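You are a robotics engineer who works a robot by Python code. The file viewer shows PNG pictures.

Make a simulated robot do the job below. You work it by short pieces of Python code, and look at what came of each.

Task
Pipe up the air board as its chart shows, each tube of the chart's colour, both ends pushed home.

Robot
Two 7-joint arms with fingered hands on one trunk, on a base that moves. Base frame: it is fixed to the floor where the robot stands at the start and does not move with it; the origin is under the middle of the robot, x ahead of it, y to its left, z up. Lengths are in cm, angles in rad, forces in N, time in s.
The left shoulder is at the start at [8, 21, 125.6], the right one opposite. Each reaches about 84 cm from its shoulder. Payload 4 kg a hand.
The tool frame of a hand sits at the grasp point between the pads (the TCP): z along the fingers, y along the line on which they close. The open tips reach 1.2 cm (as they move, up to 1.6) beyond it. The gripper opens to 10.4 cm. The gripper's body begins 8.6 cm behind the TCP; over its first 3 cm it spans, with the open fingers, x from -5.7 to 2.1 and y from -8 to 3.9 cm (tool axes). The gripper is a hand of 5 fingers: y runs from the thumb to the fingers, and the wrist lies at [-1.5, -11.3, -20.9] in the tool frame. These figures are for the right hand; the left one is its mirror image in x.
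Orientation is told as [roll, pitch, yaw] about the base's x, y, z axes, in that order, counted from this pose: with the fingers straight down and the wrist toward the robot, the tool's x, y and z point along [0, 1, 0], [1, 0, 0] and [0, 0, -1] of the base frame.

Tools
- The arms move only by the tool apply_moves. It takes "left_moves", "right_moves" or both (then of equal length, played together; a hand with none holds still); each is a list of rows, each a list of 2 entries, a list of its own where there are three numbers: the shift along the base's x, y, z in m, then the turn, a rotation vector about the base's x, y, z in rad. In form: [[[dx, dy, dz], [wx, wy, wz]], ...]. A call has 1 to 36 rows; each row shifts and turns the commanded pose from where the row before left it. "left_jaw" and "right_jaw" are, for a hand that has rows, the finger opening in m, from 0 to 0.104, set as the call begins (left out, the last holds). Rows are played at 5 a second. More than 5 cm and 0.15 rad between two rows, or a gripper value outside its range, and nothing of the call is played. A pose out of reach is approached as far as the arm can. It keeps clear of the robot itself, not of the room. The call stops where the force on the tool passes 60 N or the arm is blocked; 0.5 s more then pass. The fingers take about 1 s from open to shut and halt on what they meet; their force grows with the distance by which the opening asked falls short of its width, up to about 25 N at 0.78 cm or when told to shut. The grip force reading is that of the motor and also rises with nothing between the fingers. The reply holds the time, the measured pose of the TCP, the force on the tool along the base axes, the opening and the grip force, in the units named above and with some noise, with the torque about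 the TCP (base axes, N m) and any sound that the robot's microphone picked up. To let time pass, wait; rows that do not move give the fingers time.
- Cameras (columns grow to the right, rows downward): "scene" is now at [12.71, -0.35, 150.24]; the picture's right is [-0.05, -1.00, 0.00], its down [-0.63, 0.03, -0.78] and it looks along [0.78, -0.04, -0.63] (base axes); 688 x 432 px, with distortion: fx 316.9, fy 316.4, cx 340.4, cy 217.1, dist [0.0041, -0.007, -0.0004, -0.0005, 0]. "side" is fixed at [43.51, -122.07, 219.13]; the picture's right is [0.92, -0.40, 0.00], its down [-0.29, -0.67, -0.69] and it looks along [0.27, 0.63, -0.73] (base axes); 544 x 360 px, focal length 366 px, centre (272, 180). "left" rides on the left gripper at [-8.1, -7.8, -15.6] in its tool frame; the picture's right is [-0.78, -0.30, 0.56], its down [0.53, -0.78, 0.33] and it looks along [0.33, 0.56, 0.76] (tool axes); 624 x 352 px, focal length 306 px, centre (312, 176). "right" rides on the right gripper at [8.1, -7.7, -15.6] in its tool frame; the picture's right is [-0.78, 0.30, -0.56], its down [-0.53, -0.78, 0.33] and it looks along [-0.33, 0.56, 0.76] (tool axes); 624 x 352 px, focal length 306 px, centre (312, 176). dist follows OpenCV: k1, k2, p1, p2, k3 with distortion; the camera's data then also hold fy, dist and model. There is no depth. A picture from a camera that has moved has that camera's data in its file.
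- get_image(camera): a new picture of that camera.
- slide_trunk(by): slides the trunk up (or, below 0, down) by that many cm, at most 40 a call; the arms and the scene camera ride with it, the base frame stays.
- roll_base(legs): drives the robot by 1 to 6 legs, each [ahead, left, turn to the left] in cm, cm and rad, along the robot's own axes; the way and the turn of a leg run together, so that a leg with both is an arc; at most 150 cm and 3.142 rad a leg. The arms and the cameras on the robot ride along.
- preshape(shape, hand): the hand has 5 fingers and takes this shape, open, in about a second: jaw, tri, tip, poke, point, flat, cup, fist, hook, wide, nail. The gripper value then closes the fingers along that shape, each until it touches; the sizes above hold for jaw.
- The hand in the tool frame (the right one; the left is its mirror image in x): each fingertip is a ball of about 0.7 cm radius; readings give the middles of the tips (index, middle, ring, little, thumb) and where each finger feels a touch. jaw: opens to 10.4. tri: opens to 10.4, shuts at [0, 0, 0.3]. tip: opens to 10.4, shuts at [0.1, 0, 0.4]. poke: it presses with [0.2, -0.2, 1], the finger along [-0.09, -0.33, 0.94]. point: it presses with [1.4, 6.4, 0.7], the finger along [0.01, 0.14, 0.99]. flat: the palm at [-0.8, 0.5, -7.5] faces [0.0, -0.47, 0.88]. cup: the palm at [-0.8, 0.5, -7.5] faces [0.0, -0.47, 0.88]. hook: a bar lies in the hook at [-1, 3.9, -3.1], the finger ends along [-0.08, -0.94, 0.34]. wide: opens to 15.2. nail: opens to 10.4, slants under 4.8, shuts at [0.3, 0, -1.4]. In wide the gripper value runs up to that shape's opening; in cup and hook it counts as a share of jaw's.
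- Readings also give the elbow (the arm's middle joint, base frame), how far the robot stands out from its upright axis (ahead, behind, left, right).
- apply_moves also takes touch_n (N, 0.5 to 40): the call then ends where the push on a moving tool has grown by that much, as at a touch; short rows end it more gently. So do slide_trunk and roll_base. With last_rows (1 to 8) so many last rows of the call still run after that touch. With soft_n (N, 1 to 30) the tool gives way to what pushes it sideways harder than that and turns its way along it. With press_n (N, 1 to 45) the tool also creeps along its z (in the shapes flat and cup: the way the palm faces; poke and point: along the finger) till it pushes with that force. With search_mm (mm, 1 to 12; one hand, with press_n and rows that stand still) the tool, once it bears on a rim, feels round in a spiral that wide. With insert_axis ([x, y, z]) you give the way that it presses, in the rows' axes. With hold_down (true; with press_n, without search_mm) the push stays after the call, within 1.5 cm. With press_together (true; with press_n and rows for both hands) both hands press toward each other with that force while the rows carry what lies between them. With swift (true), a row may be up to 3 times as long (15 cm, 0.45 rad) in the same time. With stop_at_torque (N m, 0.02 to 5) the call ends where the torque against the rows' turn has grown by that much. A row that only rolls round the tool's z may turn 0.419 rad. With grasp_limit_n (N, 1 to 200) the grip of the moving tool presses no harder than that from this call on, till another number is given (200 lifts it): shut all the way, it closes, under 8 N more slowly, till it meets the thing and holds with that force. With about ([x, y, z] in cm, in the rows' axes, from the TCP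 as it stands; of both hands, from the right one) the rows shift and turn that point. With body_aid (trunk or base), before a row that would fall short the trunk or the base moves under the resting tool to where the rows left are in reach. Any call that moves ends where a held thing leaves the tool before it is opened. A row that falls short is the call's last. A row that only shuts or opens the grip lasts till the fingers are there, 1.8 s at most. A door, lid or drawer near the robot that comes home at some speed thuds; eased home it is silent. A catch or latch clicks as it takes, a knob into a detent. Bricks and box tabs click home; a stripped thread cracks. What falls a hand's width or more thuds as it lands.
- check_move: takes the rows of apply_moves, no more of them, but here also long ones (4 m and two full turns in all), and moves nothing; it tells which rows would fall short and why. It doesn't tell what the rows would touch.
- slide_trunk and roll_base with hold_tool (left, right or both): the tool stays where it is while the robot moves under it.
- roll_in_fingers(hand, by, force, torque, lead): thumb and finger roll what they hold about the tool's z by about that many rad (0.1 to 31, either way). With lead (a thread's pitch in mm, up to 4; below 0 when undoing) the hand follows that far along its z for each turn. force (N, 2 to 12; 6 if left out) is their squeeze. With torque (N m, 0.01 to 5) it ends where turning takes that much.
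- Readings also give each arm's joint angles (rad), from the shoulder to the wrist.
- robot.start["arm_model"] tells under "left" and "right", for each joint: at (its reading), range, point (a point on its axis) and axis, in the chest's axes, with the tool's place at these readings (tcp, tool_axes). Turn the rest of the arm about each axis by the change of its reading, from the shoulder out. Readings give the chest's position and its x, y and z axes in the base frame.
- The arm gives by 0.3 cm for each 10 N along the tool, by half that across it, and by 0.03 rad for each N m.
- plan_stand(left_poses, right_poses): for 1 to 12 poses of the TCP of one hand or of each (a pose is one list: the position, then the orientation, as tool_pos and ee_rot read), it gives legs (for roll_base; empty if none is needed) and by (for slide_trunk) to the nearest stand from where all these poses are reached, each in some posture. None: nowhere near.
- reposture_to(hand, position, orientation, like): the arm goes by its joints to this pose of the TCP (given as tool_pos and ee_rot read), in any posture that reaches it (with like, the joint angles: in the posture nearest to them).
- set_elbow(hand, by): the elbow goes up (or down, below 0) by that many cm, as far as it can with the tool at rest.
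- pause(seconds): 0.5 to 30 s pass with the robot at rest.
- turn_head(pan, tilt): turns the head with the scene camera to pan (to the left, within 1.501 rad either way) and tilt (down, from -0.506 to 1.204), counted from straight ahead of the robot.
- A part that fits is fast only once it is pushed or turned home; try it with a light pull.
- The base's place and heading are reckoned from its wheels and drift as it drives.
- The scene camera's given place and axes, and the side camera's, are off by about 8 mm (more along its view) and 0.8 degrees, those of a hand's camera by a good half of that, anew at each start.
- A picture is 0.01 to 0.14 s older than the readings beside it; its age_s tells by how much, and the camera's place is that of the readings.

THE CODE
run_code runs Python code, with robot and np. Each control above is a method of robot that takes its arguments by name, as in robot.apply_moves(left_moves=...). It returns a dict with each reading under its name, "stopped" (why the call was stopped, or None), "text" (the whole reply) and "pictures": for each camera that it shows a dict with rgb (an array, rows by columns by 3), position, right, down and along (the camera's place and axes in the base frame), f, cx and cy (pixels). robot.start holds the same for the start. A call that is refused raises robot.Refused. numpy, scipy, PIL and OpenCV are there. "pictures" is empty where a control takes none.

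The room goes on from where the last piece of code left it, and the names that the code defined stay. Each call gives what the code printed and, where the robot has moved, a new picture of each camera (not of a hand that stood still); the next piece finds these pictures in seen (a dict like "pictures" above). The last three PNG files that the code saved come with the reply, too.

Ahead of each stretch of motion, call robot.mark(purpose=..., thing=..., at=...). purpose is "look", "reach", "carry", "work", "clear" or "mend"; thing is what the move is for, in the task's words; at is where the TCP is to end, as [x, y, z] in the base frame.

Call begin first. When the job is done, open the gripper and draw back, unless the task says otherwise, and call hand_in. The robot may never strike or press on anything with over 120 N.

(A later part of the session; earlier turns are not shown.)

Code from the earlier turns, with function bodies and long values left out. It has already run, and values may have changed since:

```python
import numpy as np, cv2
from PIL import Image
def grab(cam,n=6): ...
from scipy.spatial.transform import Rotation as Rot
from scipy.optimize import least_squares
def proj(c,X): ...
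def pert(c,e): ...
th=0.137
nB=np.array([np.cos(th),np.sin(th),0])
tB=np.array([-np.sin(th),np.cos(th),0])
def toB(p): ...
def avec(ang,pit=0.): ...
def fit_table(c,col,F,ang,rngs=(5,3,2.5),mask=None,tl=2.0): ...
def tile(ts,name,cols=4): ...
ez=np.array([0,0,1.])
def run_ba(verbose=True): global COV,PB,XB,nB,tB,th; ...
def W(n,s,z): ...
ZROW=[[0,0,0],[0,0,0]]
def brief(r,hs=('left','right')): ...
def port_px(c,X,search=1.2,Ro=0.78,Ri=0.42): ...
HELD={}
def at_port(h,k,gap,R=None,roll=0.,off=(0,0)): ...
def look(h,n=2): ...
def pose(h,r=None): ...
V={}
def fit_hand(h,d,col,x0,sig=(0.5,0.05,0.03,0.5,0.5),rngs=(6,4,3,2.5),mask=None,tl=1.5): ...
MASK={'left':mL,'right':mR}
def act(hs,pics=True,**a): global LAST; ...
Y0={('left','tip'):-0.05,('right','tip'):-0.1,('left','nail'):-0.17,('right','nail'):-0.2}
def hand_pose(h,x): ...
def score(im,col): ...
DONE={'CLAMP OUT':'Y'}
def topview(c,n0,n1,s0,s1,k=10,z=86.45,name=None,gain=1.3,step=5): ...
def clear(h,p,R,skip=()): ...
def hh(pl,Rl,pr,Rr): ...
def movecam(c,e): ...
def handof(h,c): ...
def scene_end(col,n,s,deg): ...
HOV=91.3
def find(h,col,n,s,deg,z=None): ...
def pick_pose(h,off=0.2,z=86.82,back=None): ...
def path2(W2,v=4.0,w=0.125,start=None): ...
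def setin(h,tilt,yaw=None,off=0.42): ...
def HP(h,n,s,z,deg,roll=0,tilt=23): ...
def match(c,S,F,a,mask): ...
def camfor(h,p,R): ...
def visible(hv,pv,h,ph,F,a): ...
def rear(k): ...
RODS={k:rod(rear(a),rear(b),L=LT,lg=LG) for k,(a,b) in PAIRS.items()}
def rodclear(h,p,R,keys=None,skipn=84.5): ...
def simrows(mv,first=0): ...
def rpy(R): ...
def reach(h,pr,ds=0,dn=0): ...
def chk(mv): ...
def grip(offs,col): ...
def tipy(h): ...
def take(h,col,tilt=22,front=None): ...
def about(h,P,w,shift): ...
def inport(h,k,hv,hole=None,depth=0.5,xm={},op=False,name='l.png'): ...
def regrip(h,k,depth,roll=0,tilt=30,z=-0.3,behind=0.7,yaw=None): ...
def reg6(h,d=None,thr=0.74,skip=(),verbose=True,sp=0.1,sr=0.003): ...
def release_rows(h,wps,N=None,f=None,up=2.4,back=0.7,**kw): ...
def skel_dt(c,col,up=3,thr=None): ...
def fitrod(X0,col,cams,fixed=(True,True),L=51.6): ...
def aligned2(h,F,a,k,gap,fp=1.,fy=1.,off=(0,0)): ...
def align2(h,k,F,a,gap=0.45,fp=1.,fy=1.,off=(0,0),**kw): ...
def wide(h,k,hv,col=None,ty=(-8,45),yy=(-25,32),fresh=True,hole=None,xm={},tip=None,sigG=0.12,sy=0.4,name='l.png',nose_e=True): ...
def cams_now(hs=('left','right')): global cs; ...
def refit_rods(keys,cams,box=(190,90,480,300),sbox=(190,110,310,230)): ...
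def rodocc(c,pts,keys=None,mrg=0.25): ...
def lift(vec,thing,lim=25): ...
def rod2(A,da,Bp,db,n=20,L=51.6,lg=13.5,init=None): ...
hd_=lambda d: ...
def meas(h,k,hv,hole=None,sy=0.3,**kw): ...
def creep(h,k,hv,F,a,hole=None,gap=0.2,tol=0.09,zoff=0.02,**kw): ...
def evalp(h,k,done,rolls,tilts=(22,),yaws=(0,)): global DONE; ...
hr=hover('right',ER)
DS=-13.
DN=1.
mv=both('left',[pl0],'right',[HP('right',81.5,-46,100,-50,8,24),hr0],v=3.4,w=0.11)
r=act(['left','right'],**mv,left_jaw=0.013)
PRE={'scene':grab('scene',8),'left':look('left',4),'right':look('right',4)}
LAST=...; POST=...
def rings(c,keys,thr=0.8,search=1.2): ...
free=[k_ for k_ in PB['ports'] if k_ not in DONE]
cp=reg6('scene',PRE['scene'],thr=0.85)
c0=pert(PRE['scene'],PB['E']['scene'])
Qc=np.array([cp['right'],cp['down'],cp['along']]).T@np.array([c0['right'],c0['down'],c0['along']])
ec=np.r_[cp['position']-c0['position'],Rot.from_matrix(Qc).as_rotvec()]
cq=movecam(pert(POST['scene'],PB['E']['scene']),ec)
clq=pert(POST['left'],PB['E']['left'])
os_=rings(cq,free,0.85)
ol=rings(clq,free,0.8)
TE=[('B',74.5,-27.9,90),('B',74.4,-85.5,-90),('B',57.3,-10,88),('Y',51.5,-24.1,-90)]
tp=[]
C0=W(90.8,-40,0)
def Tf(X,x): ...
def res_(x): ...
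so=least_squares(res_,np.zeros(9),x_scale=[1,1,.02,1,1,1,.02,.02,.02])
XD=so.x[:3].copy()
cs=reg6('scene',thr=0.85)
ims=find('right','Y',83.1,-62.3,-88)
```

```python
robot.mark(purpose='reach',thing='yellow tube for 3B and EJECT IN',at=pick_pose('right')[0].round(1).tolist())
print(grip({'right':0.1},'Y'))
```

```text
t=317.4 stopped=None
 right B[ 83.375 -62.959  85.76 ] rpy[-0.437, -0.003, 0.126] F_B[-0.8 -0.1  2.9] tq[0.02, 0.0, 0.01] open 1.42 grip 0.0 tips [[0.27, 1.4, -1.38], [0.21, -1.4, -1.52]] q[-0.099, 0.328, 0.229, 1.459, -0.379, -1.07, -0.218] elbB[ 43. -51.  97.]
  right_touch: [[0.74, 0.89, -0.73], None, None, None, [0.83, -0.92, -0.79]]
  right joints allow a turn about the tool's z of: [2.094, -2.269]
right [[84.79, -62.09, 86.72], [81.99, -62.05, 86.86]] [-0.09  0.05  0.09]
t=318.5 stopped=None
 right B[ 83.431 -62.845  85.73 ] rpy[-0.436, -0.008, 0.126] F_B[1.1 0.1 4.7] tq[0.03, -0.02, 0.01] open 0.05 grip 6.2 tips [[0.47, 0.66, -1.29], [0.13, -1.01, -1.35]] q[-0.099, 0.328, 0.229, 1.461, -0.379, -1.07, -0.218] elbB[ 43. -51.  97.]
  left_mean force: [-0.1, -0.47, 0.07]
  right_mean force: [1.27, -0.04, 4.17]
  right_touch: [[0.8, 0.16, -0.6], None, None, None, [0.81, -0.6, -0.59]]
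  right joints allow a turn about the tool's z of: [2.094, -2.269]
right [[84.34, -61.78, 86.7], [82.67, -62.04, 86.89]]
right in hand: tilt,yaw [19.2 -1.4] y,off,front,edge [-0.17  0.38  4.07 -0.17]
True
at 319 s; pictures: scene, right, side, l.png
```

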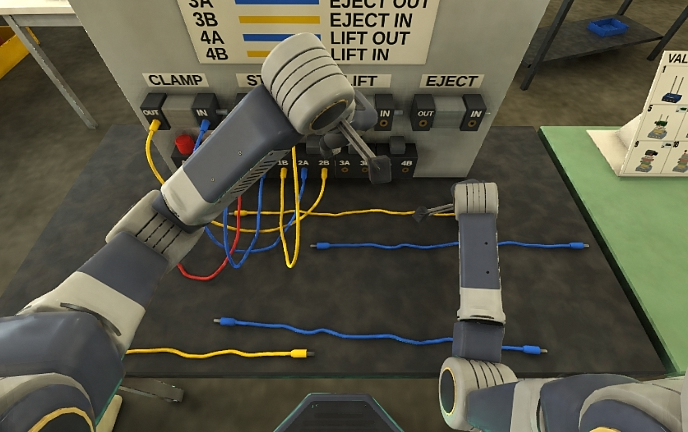

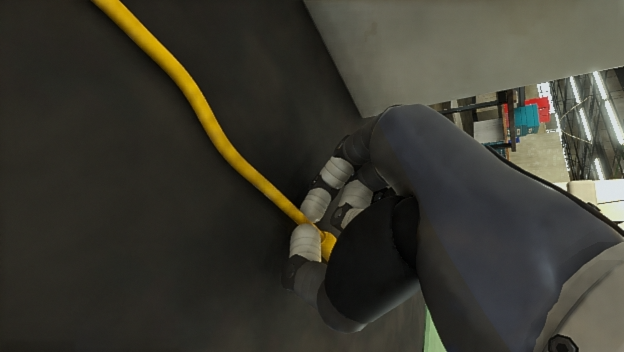

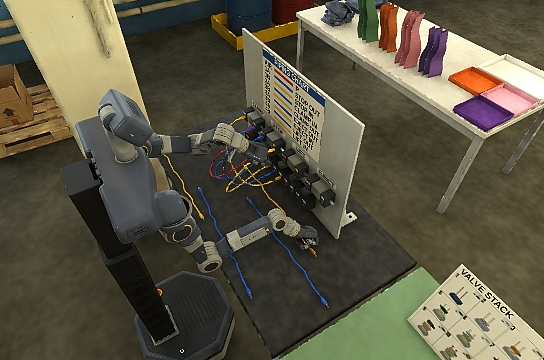

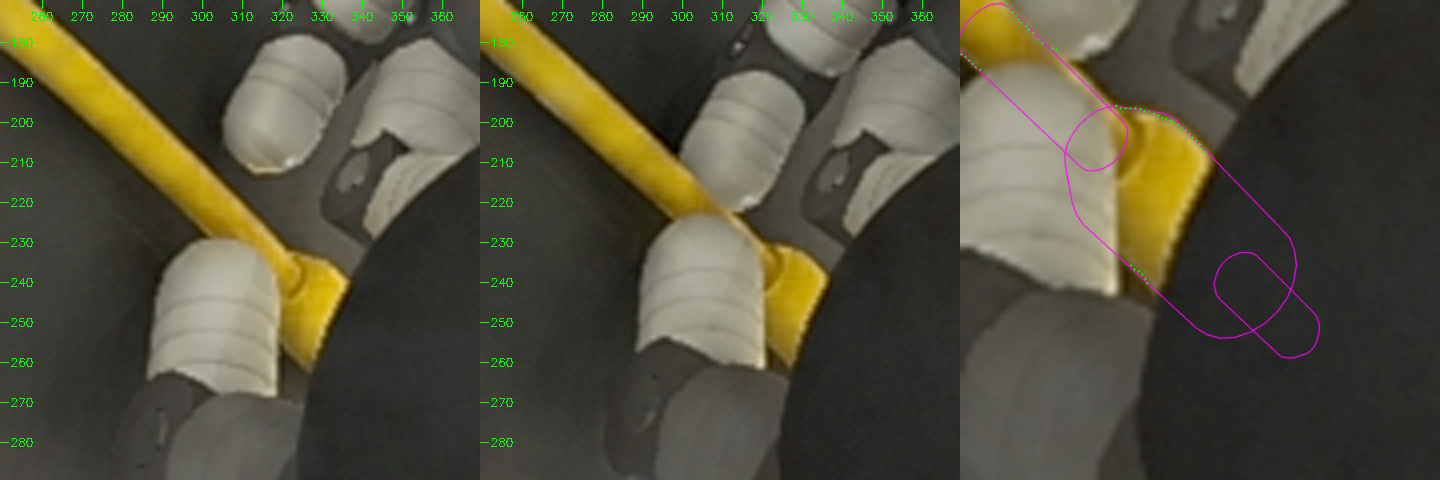

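```python
hl=HP('left',82.6,-35.2,HOV+0.5,90,0,25)
pr_=HP('right',81.8,-87.3,89,-91,0,25);p0,R0=pose('right')
W2={'right':[(p0+ez*1.5-tB*0.8,R0),HP('right',82.4,-76,89,-91,0,25),pr_],'left':[HP('left',78.5,-33,110.5,53,0,25),HP('left',81,-35,101,78,0,25),hl]}
mv=path2(W2,v=2.6,w=0.1);simrows(mv);t=chk(mv)
if 'every row' in t:
    robot.mark(purpose='carry',thing='yellow tube, out from under the loops',at=pr_[0].round(1).tolist())
    r=act(['left','right'],**mv,grasp_limit_n=25)
    V['scene']=grab('scene',4);cs=reg6('scene',thr=0.85)
    Image.fromarray(take('right','Y')).save('l.png')
```

```text
span start 41.0 max 53.8 end 53.8
right board 8.0 table 0.7 plugs 21.9 rods {'Y1': (20.9, 0), '2A': (25.1, 0), 'red': (37.0, 0), '1A': (33.0, 0), '1B': (22.6, 0)} step 3.0 0.001
left board 4.0 table 5.0 plugs 5.1 rods {'Y1': (4.8, 12), '2A': (9.0, 12), 'red': (22.6, 12), '1A': (18.2, 12), '1B': (8.4, 2)} step 2.0 0.094
hands 15.2; 13 rows: every row is in reach
t=321.5 stopped=None
 left B[ 82.709 -34.581  90.84 ] rpy[0.433, -0.001, 0.135] F_B[ 0.2 -0.  -0.1] tq[-0.01, 0.04, 0.0] open 1.41 grip 0.1 tips [[-0.34, 1.42, -1.3], [-0.23, -1.43, -1.46]] q[-0.26, 0.909, -0.997, 1.056, -0.037, -1.634, 0.883] elbB[ 58. -15. 107.]
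 right B[ 81.756 -88.4    87.47 ] rpy[-0.432, 0.009, 0.126] F_B[ 0.3  0.8 -0.3] tq[-0.01, 0.0, -0.02] open 0.00 grip 10.7 tips [[0.38, 0.61, -1.27], [0.33, -0.98, -1.5]] q[0.468, 0.635, 0.368, 1.127, 0.007, -1.0, -0.99] elbB[ 50. -59. 101.]
  left joints allow a turn about the tool's z of: [1.92, -0.873]
  right joints allow a turn about the tool's z of: [2.094, -1.222]
scene reg 4 rings 0 plugs dB [ 0.01 -0.   -0.  ] mrad [-0.  -0.3  0.8]
right in hand: tilt,yaw [22.5 -4.1] y,off,front,edge [-0.16  0.34  4.39 -0.26]
at 322 s; pictures: scene, right, left, side, l.png
```

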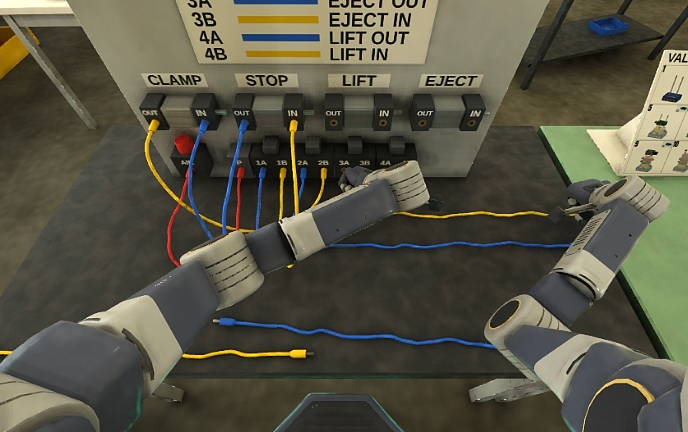

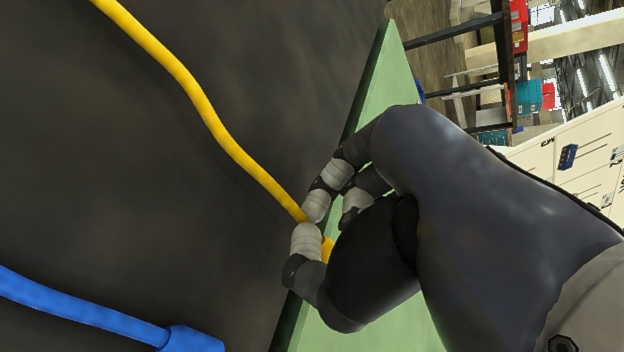

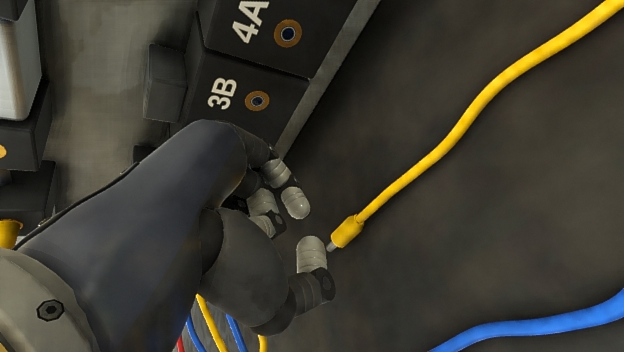

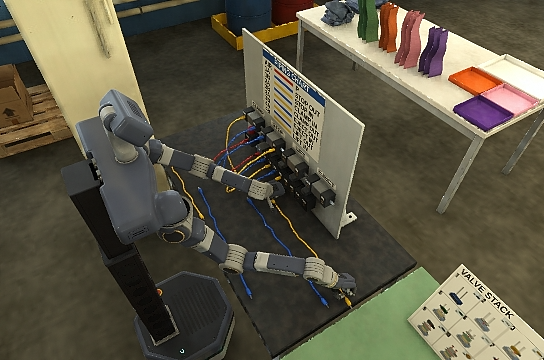

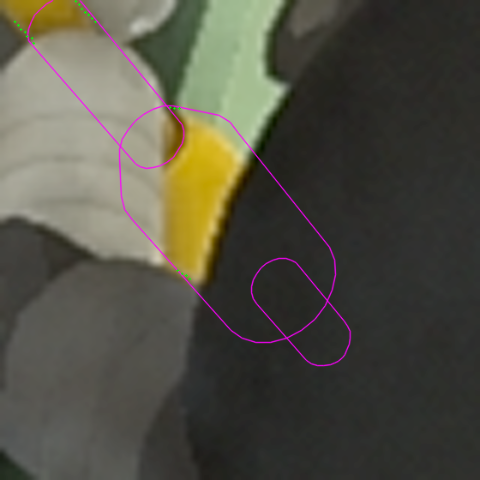

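```python
HELD['right']['x'][4]=4.15;setin('right',24,yaw=-5,off=0.38)
ims=find('left','Y',83.6,-35.8,90);tile(ims,'l.png')
pp=pick_pose('left',0.15);print(clear('left',*pp).round(1)[:7],rodclear('left',*pp),reach('left',pp))
```

```text
left reg 2 rings 0 plugs dB [0.06 0.01 0.03] mrad [ 0.1 -0.8 -0.5]
left neck [ 83.51 -36.03  86.74] heading 89.3 rms 0.30 edge -0.11 n=159
[ 3.4 33.3 35.4  6.  10.1  8.  -0. ] {'Y1': 4.8, '2A': 9.4, 'red': 23.4, '1A': 18.9, '1B': 13.7} every row is in reach
at 322 s; pictures: scene, side, l.png
```

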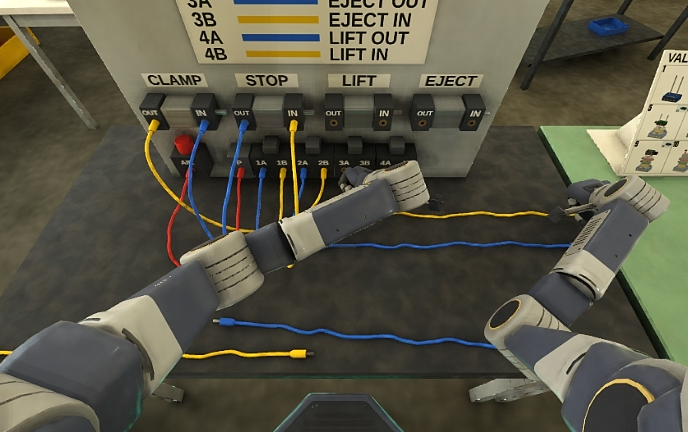

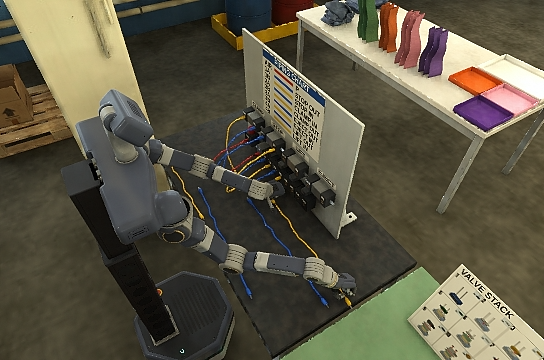

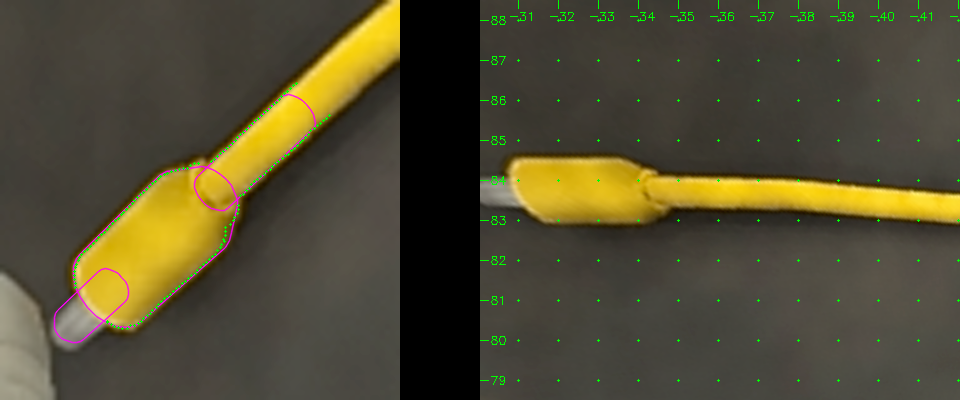

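```python
robot.mark(purpose='reach',thing='yellow tube for 3B and EJECT IN',at=pp[0].round(1).tolist())
print(grip({'left':0.15},'Y'));print(LAST['right_gripper_force'])
```

```text
t=323.2 stopped=None
 left B[ 83.826 -35.112  85.62 ] rpy[0.437, -0.009, 0.13] F_B[-1.1  2.8  7.1] tq[-0.1, -0.06, 0.03] open 1.45 grip 0.1 tips [[-0.3, 1.42, -1.38], [-0.23, -1.43, -1.46]] q[-0.318, 0.894, -1.021, 0.862, -0.044, -1.466, 0.953] elbB[ 58. -16. 107.]
  left_touch: [[-0.67, 0.87, -0.8], None, None, None, [-0.78, -0.92, -0.81]]
  left joints allow a turn about the tool's z of: [1.745, -0.698]
left [[85.31, -35.88, 86.81], [82.46, -35.82, 86.89]] [0.2  0.18 0.14]
t=324.3 stopped=None
 left B[ 84.021 -35.159  85.7  ] rpy[0.434, -0.01, 0.125] F_B[1.9 0.4 9. ] tq[-0.09, -0.04, 0.05] open 0.01 grip 5.0 tips [[-0.38, 0.81, -1.29], [-0.24, -0.9, -1.37]] q[-0.316, 0.895, -1.019, 0.864, -0.044, -1.464, 0.951] elbB[ 58. -16. 107.]
  left_mean force: [1.77, 0.24, 7.14]
  left_touch: [[-0.8, 0.35, -0.54], None, None, None, [-0.81, -0.48, -0.56]]
  right_mean force: [0.18, -0.03, -0.14]
  left joints allow a turn about the tool's z of: [1.745, -0.698]
left [[84.78, -36.04, 86.67], [83.07, -35.93, 86.78]]
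left in hand: tilt,yaw [18.1  2.5] y,off,front,edge [ 0.05  0.36  3.91 -0.18]
True
11.3
at 325 s; pictures: scene, left, side, l.png
```

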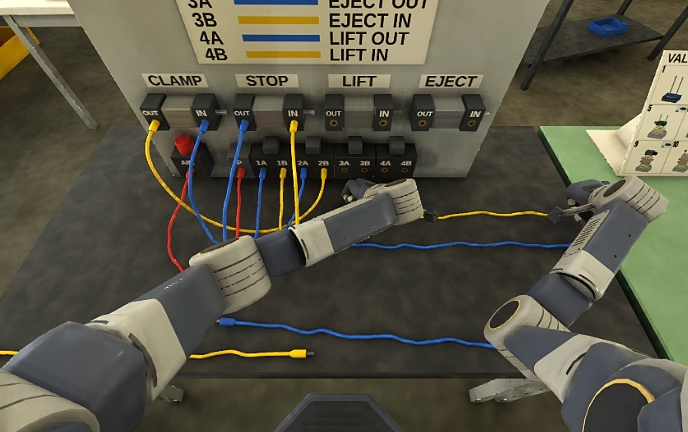

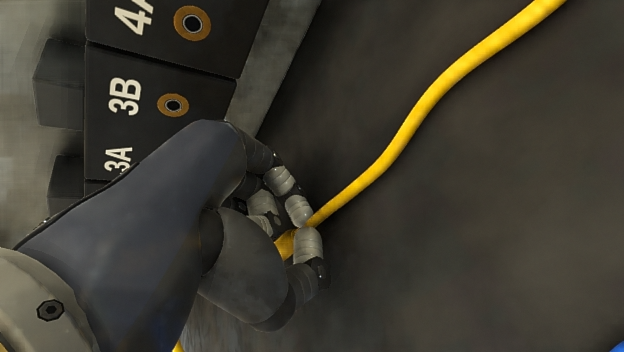

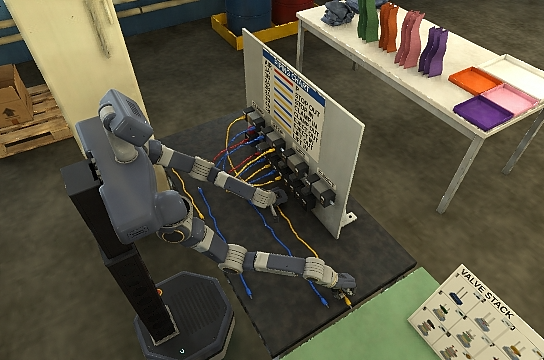

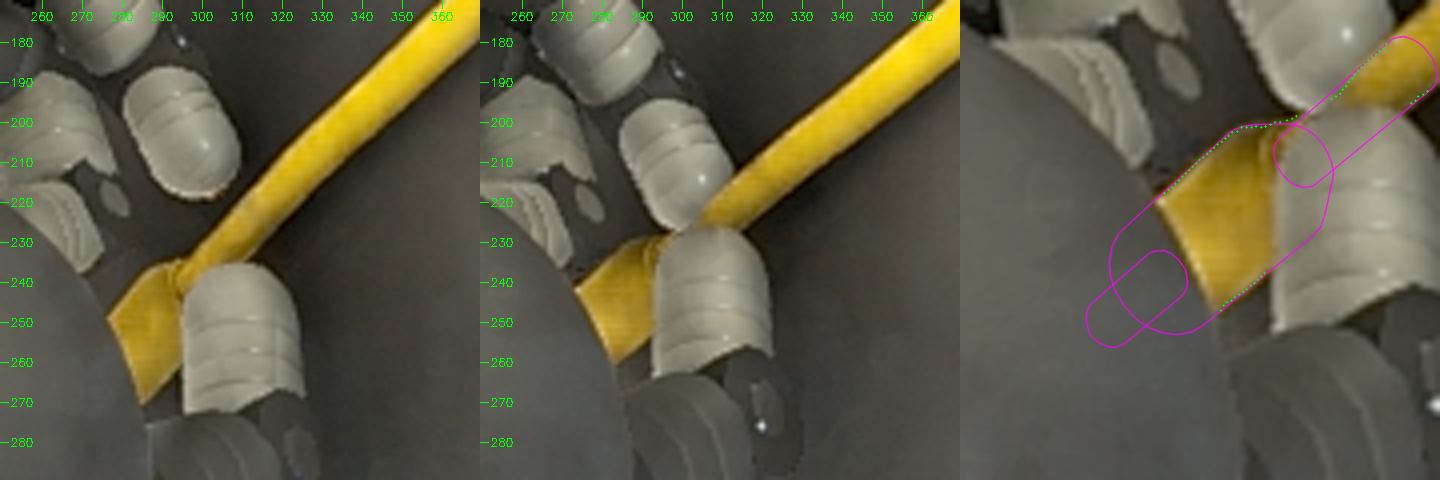

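```python
lift({'right':(-2,1.6,6),'left':(-3,-0.5,7)},'yellow tube for 3B and EJECT IN')
k='3B';P0=PB['ports'][k];Fq=P0-nB*1.9
pl2=HP('left',90.8-6.0,-37.6,94,0,5,22)
for q in [(83,-57,99,0,20),(83,-57,101,0,22),(83,-56,97,0,15),(82,-57,100,-8,18),(83,-57,103,0,25),(84,-57,99,8,20)]:
    pv=HP('right',*q,22);c=camfor('right',*pv);RODS['tmp']=rod2(rear(k)-[2,0,0],[1,0,0],np.array(q[:3])+hd_(q[3])*1.4,hd_(q[3]))
    print(q,visible('right',pv,'left',pl2,Fq,nB),rodocc(c,[P0,Fq+nB*0.7,Fq-nB*1.2],['tmp']).round(1),clear('right',*pv).round(1).min(),'%.1f'%hh(*pl2,*pv))
```

```text
t=326.0 stopped=None
 right B[ 79.525 -86.664  93.3  ] rpy[-0.434, 0.007, 0.126] F_B[ 0.2 -0.4 -0.2] tq[-0.02, 0.0, -0.04] open 0.00 grip 10.7 tips [[0.48, 0.58, -1.31], [0.36, -0.97, -1.47]] q[0.442, 0.623, 0.36, 1.374, -0.007, -1.229, -0.956] elbB[ 50. -59. 100.]
 left B[ 80.853 -35.502  92.67 ] rpy[0.439, -0.004, 0.126] F_B[ 0.1  0.4 -0.3] tq[0.02, -0.02, 0.02] open 0.01 grip 11.3 tips [[-0.38, 0.57, -1.44], [-0.24, -0.91, -1.48]] q[-0.276, 0.918, -0.993, 1.145, -0.04, -1.731, 0.874] elbB[ 58. -15. 107.]
  left joints allow a turn about the tool's z of: [2.094, -1.047]
  right joints allow a turn about the tool's z of: [2.618, -1.745]
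right in hand: tilt,yaw [22.5 -3.1] y,off,front,edge [-0.19  0.38  4.1  -0.19]
left in hand: tilt,yaw [14.7 -1.7] y,off,front,edge [-0.16  0.37  4.1  -0.13]
(83, -57, 99, 0, 20) ([1, 1, 1, 0, 0, 0], array([308., 140.]), 'dist 37 elev 22 az 31') [3.7 2.8 1.1] 4.4 11.7
(83, -57, 101, 0, 22) ([1, 1, 1, 0, 0, 0], array([290., 150.]), 'dist 38 elev 25 az 31') [3.  2.8 1.1] 4.2 12.1
(83, -56, 97, 0, 15) ([1, 1, 1, 0, 0, 0], array([335., 131.]), 'dist 35 elev 21 az 32') [3.7 2.7 1.1] 5.0 10.4
(82, -57, 100, -8, 18) ([1, 1, 1, 0, 0, 0], array([299., 125.]), 'dist 37 elev 26 az 36') [3.6 2.6 1.1] 5.2 11.6
(83, -57, 103, 0, 25) ([1, 1, 1, 0, 0, 0], array([270., 162.]), 'dist 38 elev 27 az 30') [2.1 2.3 1.2] 4.2 12.8
(84, -57, 99, 8, 20) ([1, 1, 1, 1, 0, 0], array([315., 154.]), 'dist 37 elev 21 az 26') [3.2 2.9 1.2] 3.6 11.8
at 327 s; pictures: scene, right, left, side, l.png
```

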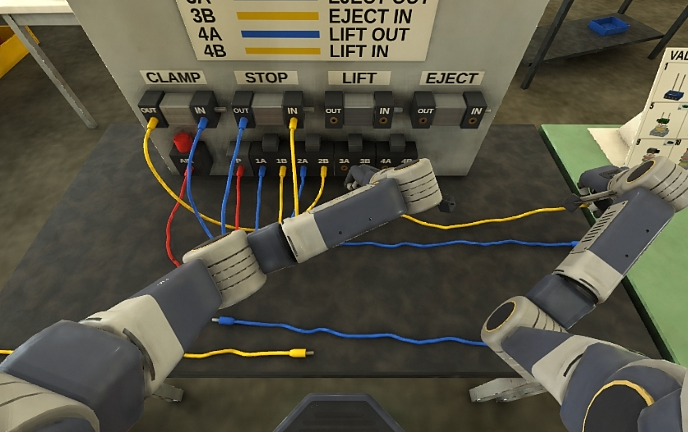

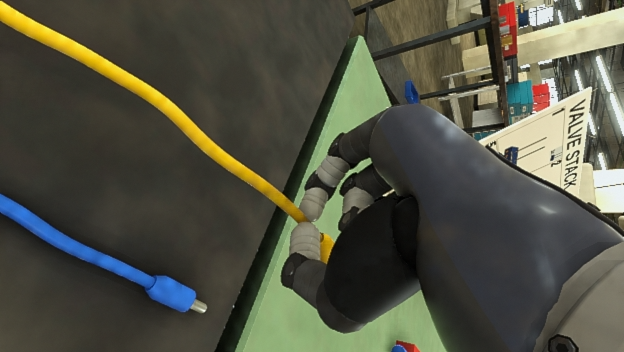

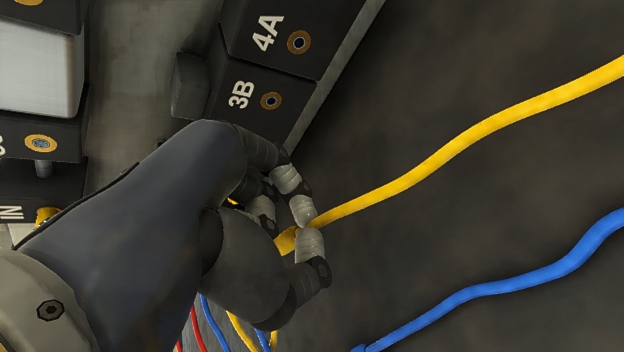

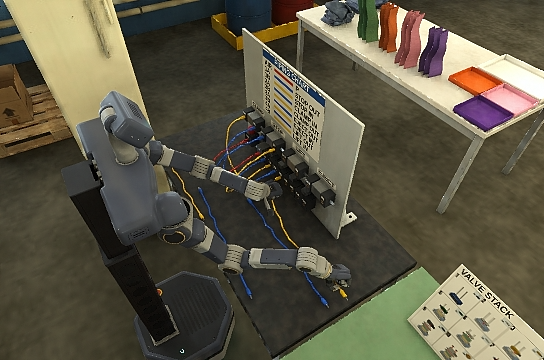

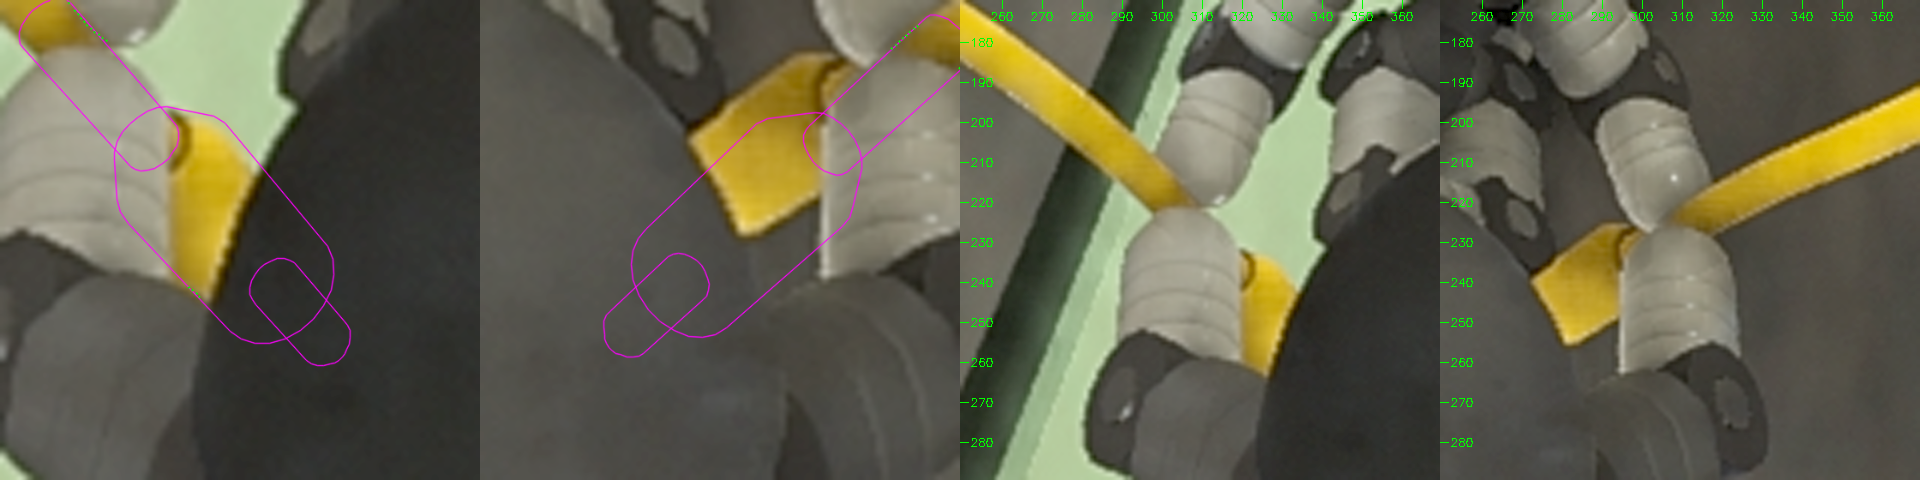

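```python
def take2(h,col,tilts=np.arange(0,36,3.),yaws=np.arange(-20,24,3.)):
    c=V[h];c=pert(c,PB['E'][h]);p,R=handof(h,c);S=score(c['rgb'],col);y=0.3*Y0[h,'nail']+0.7*(tipy(h)+0.02);L=[]
    for t in tilts:
        for yw in yaws:
            for fr in(3.9,4.1,4.3):
                Ft,at=hand_pose(h,np.r_[np.radians([t,yw]),y,0.38,fr]);L.append((match(c,S,p+R@Ft,R@at,MASK[h])-0.0008*(t-21)**2,t,yw,fr))
    L.sort(reverse=True);_,t,yw,fr=L[0]
    x,sd_,im=fit_hand(h,V[h],col,[np.radians(t),np.radians(yw),y,0.38,fr],sig=(0.12,0.12,0.08,0.1,0.3),mask=MASK[h],tl=2.0,rngs=(4,3,2.5))
    print(h,'start',t,yw,fr,'in hand: tilt,yaw',np.degrees(x[:2]).round(1),'y,off,front,edge',x[2:].round(2))
    HELD[h]=dict(x=x[:5].copy(),col=col);HELD[h]['F'],HELD[h]['a']=hand_pose(h,x);return cv2.resize(im,(480,480))
V['left']=look('left',3);tile([take2('left','Y')],'l.png')
for ro in(0,5):
  pl2=at_port('left',k,0.5,roll=np.radians(ro));ph=at_port('left',k,-1.4,roll=np.radians(ro));print(ro,clear('left',*ph).round(1)[:7],rodclear('left',*ph))
  for q in [(84,-57,96,5,22),(84,-57,95,8,28),(84,-58,97,8,30),(83,-58,95,0,25)]:
    pv=HP('right',*q,22);c=camfor('right',*pv);RODS['tmp']=rod2(rear(k)-[2,0,0],[1,0,0],np.array(q[:3])+hd_(q[3])*1.4,hd_(q[3]))
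    print(q,visible('right',pv,'left',pl2,Fq,nB),rodocc(c,[P0,Fq+nB*0.7,Fq-nB*1.2],['tmp']).round(1),clear('right',*pv).round(1).min(),'%.1f'%hh(*pl2,*pv),reach('right',pv)[:20])
```

```text
left start 30.0 16.0 3.9 in hand: tilt,yaw [26.4 13.5] y,off,front,edge [-0.11  0.31  3.91 -0.19]
0 [ 0.6 30.9 31.1  1.2  2.7  5.2  7.5] {'Y1': 6.0, '2A': 10.5, 'red': 23.2, '1A': 13.1, '1B': 3.7}
(84, -57, 96, 5, 22) ([1, 1, 1, 1, 1, 0], array([328., 139.]), 'dist 36 elev 16 az 27') [3.8 2.8 1.2] 4.1 11.8 every row is in reac
(84, -57, 95, 8, 28) ([1, 1, 1, 1, 1, 0], array([326., 151.]), 'dist 36 elev 12 az 25') [3.5 2.9 1.2] 4.3 12.2 right hand would fal
(84, -58, 97, 8, 30) ([1, 1, 1, 1, 1, 0], array([307., 158.]), 'dist 38 elev 14 az 24') [2.8 2.9 1.2] 3.7 13.3 right hand would fal
(83, -58, 95, 0, 25) ([1, 1, 1, 1, 0, 0], array([324., 128.]), 'dist 37 elev 13 az 29') [3.7 2.8 1.1] 5.5 12.9 every row is in reac
5 [ 0.5 32.5 32.8  1.2  2.8  5.2  7.4] {'Y1': 6.2, '2A': 10.8, 'red': 24.0, '1A': 14.9, '1B': 5.3}
(84, -57, 96, 5, 22) ([1, 1, 1, 1, 0, 0], array([328., 139.]), 'dist 36 elev 16 az 27') [3.8 2.8 1.2] 4.1 11.3 every row is in reac
(84, -57, 95, 8, 28) ([1, 1, 1, 1, 1, 0], array([326., 151.]), 'dist 36 elev 12 az 25') [3.5 2.9 1.2] 4.3 11.7 right hand would fal
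(84, -58, 97, 8, 30) ([1, 1, 1, 1, 1, 0], array([307., 158.]), 'dist 38 elev 14 az 24') [2.8 2.9 1.2] 3.7 12.8 right hand would fal
(83, -58, 95, 0, 25) ([1, 1, 1, 1, 0, 0], array([324., 128.]), 'dist 37 elev 13 az 29') [3.7 2.8 1.1] 5.5 12.4 every row is in reac
at 327 s; pictures: scene, side, l.png
```

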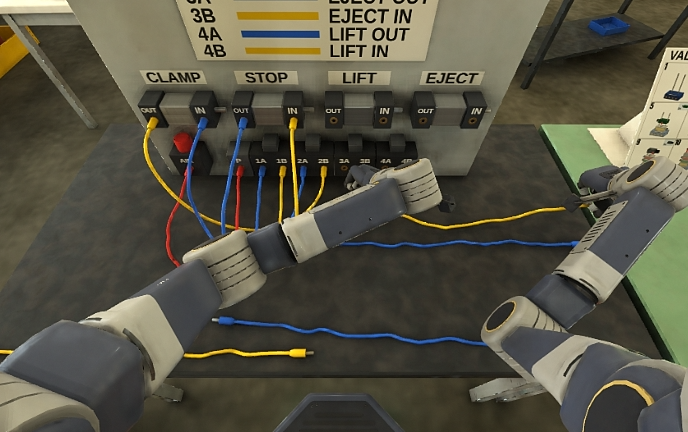

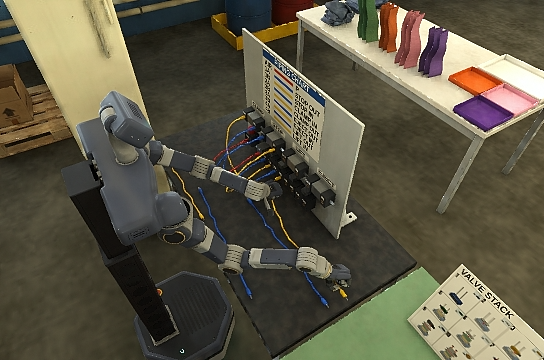

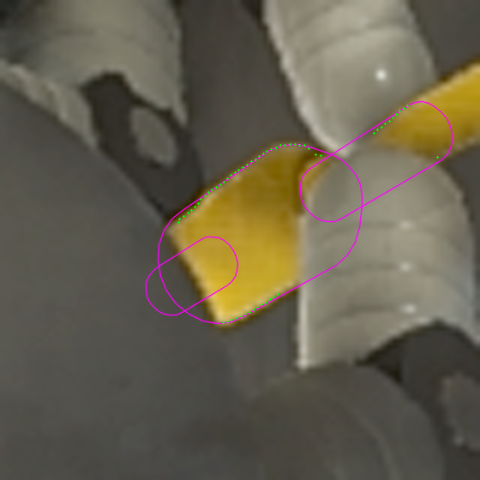

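```python
setin('left',23,yaw=12,off=0.36);HELD['left']['x'][4]=4.0
pl=at_port('left',k,2.1,roll=np.radians(2));pv=HP('right',83.5,-57,96.5,4,20,22)
W2={'left':[HP('left',79,-38,101.5,66,0,26),HP('left',79.5,-38.5,100,28,2,25),pl],
    'right':[HP('right',78.5,-77,102.5,-60,3,26),HP('right',79,-63,102,-20,12,24),pv]}
mv=path2(W2,v=3.2,w=0.105);simrows(mv);t=chk(mv)
if 'every row' in t:
    robot.mark(purpose='carry',thing='yellow tube to 3B',at=pl[0].round(1).tolist())
    r=act(['left','right'],**mv)
    F,a=wide('left',k,'right')
    reg6('left',skip=(k,));reg6('right')
```

```text
span start 51.2 max 51.2 end 19.0
left board 3.5 table 7.5 plugs 8.0 rods {'Y1': (6.8, 17), '2A': (11.2, 17), 'red': (23.7, 17), '1A': (13.9, 17), '1B': (4.7, 17)} step 2.2 0.095
right board 4.5 table 8.8 plugs 26.3 rods {'Y1': (26.3, 17), '2A': (30.9, 17), 'red': (44.4, 17), '1A': (40.1, 17), '1B': (30.6, 17)} step 2.7 0.103
hands 11.6; 18 rows: every row is in reach
t=331.4 stopped=None
 left B[ 84.331 -37.202  93.19 ] rpy[0.408, 0.032, -1.219] F_B[ 0.1 -0.2  0.4] tq[-0.04, -0.04, 0.01] open 0.01 grip 11.8 tips [[-0.64, 0.69, -1.22], [-0.24, -0.91, -1.48]] q[0.182, 0.897, -1.094, 1.323, 0.756, -1.044, -0.604] elbB[ 58.  -4. 106.]
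 right B[ 84.308 -56.445  95.69 ] rpy[-0.383, -0.354, 1.775] F_B[0.6 1.2 0.3] tq[-0.01, -0.03, 0.0] open 0.00 grip 11.2 tips [[1.09, 0.52, -1.3], [0.52, -1.13, -1.32]] q[0.349, 0.777, 0.229, 1.007, 0.934, -1.895, -1.937] elbB[ 54. -59. 103.]
  left joints allow a turn about the tool's z of: [1.571, -3.142]
  right joints allow a turn about the tool's z of: [5.411, -1.396]
search [[5.4, 22.0, 11.0, 4.2], [5.2, 25.0, 11.0, 4.2], [5.2, 22.0, 11.0, 3.8]]
left nose-port [-1.97  0.14 -0.09] axis [ 0.999  0.016 -0.036] sd [0.05 0.04 0.04] edge [-0.2 -0.2] behind 3.97 tilt 25.2 yaw 11.3 Gres [-0.05 -0.01  0.12]
left reg 2 rings 0 plugs dB [-0.03  0.01  0.01] mrad [-0.9 -0.4 -0.5]
right reg 4 rings 0 plugs dB [0.1  0.01 0.03] mrad [ 1.8  1.1 -1.2]
at 332 s; pictures: scene, right, left, side, l.png
```

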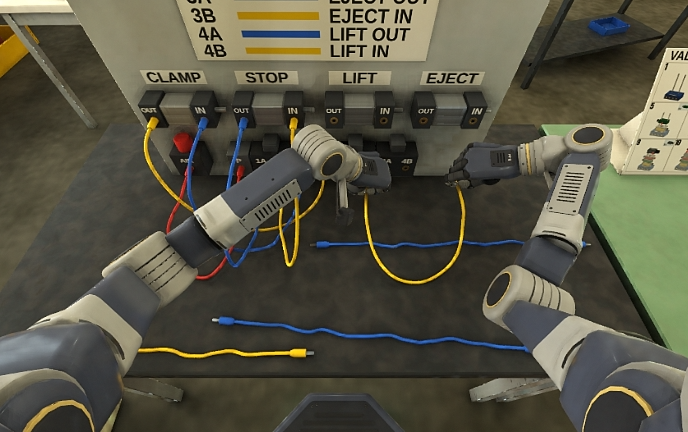

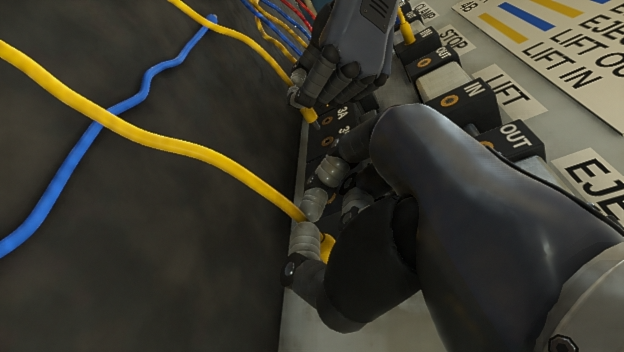

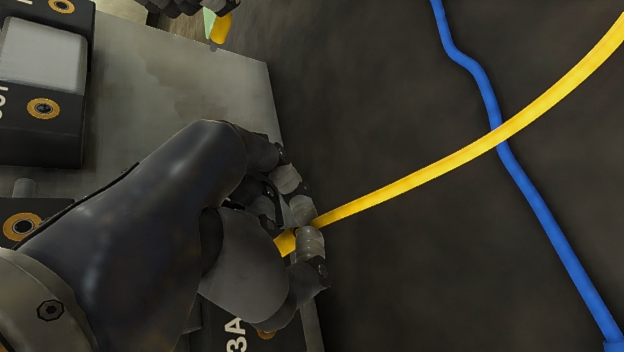

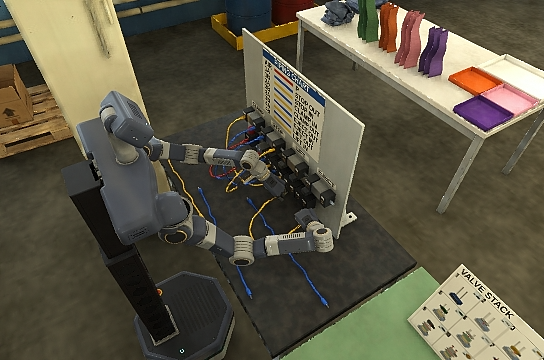

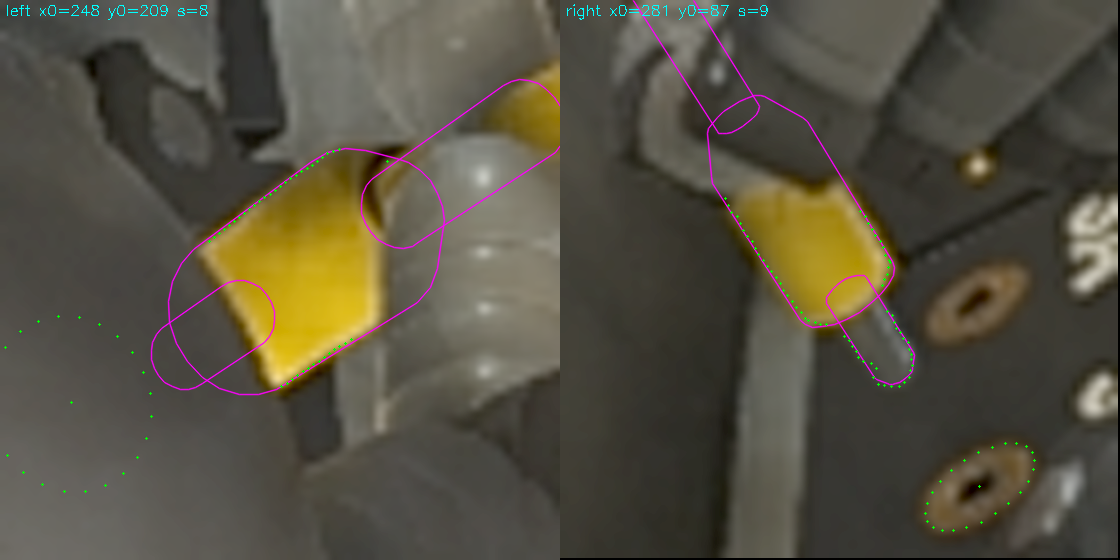

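```python
r=act(['right'],right_moves=[ZROW],grasp_limit_n=13)
r=align2('left',k,F,a,gap=0.3,fp=0.5,fy=0.5)
F,a=meas('left',k,'right');print(LAST['right_fingertips'][0],LAST['right_gripper_force'])
```

```text
t=332.6 stopped=None
 right B[ 84.288 -56.442  95.74 ] rpy[-0.384, -0.353, 1.773] F_B[0.4 0.5 0.2] tq[0.01, 0.03, -0.01] open 0.00 grip 6.6 tips [[0.47, 0.63, -1.31], [0.28, -0.97, -1.47]] q[0.351, 0.778, 0.23, 1.005, 0.934, -1.894, -1.937] elbB[ 54. -59. 103.]
  left_mean force: [-0.17, 0.45, -0.58]
  right_mean force: [-0.07, -0.12, -0.34]
  right joints allow a turn about the tool's z of: [5.411, -1.396]
axis after [ 1.     0.008 -0.018] clear at home [ 0.4 30.8 31.1  1.   2.5  5. ]
t=334.2 stopped=None
 left B[ 85.868 -37.619  93.03 ] rpy[0.425, 0.033, -1.227] F_B[-0.3 -0.1  0.6] tq[-0.02, -0.03, 0.03] open 0.01 grip 11.4 tips [[-0.64, 0.69, -1.22], [-0.24, -0.91, -1.48]] q[0.155, 0.923, -1.08, 1.255, 0.782, -1.012, -0.651] elbB[ 58.  -5. 107.]
  left joints allow a turn about the tool's z of: [1.396, -2.967]
left nose-port [-0.46 -0.14 -0.09] axis [ 1.     0.017 -0.025] sd [0.05 0.04 0.07] edge [-0.2 -0.2] behind 3.76 tilt 25.4 yaw 10.8 Gres [-0.03 -0.05  0.09]
[0.39, 0.63, -1.31] 6.1
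at 334 s; pictures: scene, left, side, l.png
```

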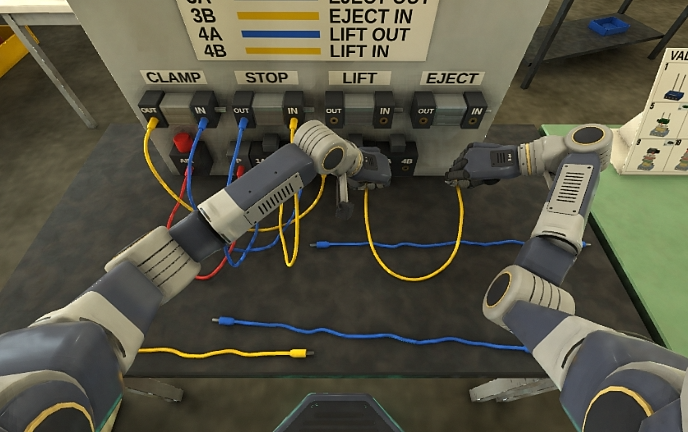

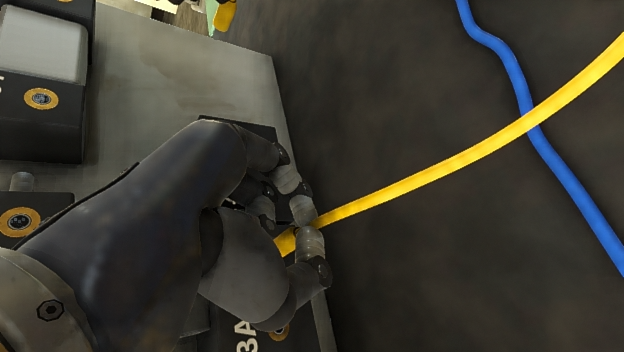

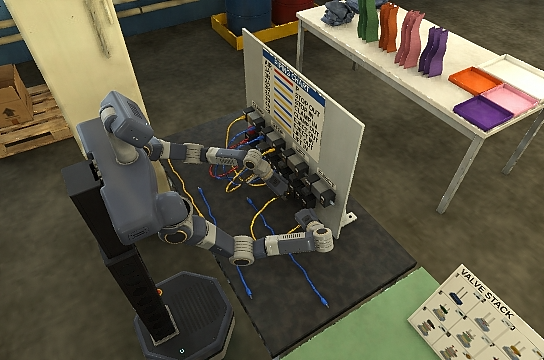

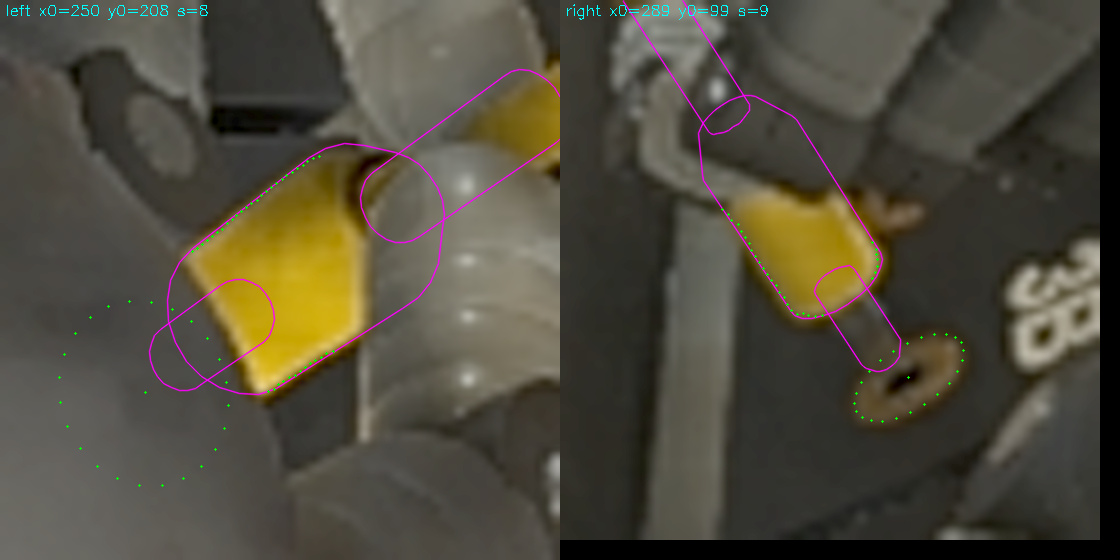

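```python
F,a=creep('left',k,'right',F,a,gap=0.25)
```

```text
t=335.1 stopped=None
 left B[ 86.28  -37.485  93.19 ] rpy[0.425, 0.033, -1.227] F_B[-0.3 -0.6  0.8] tq[-0.03, -0.04, -0.02] open 0.01 grip 11.2 tips [[-0.64, 0.69, -1.22], [-0.24, -0.91, -1.48]] q[0.152, 0.93, -1.075, 1.244, 0.791, -1.011, -0.66] elbB[ 58.  -5. 107.]
  left joints allow a turn about the tool's z of: [1.396, -2.967]
left nose-port [-0.05  0.03  0.01] axis [ 1.     0.023 -0.006] sd [0.05 0.04 0.06] edge [-0.2 -0.3] behind 3.87 tilt 24.4 yaw 10.4 Gres [-0.01 -0.07  0.05]
t=336.8 stopped=stopped in row 4 (left hand): the force on the tool changed by as much as was asked; the commanded pose now lies on the row's line, as far along as the tool got
 left B[ 86.812 -37.439  93.13 ] rpy[0.424, 0.032, -1.228] F_B[-1.8 -0.1 -0.1] tq[0.01, -0.01, 0.0] open 0.01 grip 17.6 tips [[-0.41, 0.6, -1.26], [-0.24, -0.91, -1.48]] q[0.141, 0.939, -1.066, 1.216, 0.803, -1.002, -0.675] elbB[ 59.  -6. 107.]
  left joints allow a turn about the tool's z of: [1.396, -2.793]
  stopped in row 4 (left hand): the force on the tool changed by as much as was asked; the commanded pose now lies on the row's line, as far along as the tool got
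left nose-port [ 0.48 -0.06  0.04] axis [1.    0.017 0.018] sd [0.07 0.05 0.07] edge [-0.2 -0.4] behind 3.93 tilt 23.0 yaw 10.7 Gres [ 0.04 -0.09 -0.06]
fed
at 337 s; pictures: scene, left, side, l.png
```

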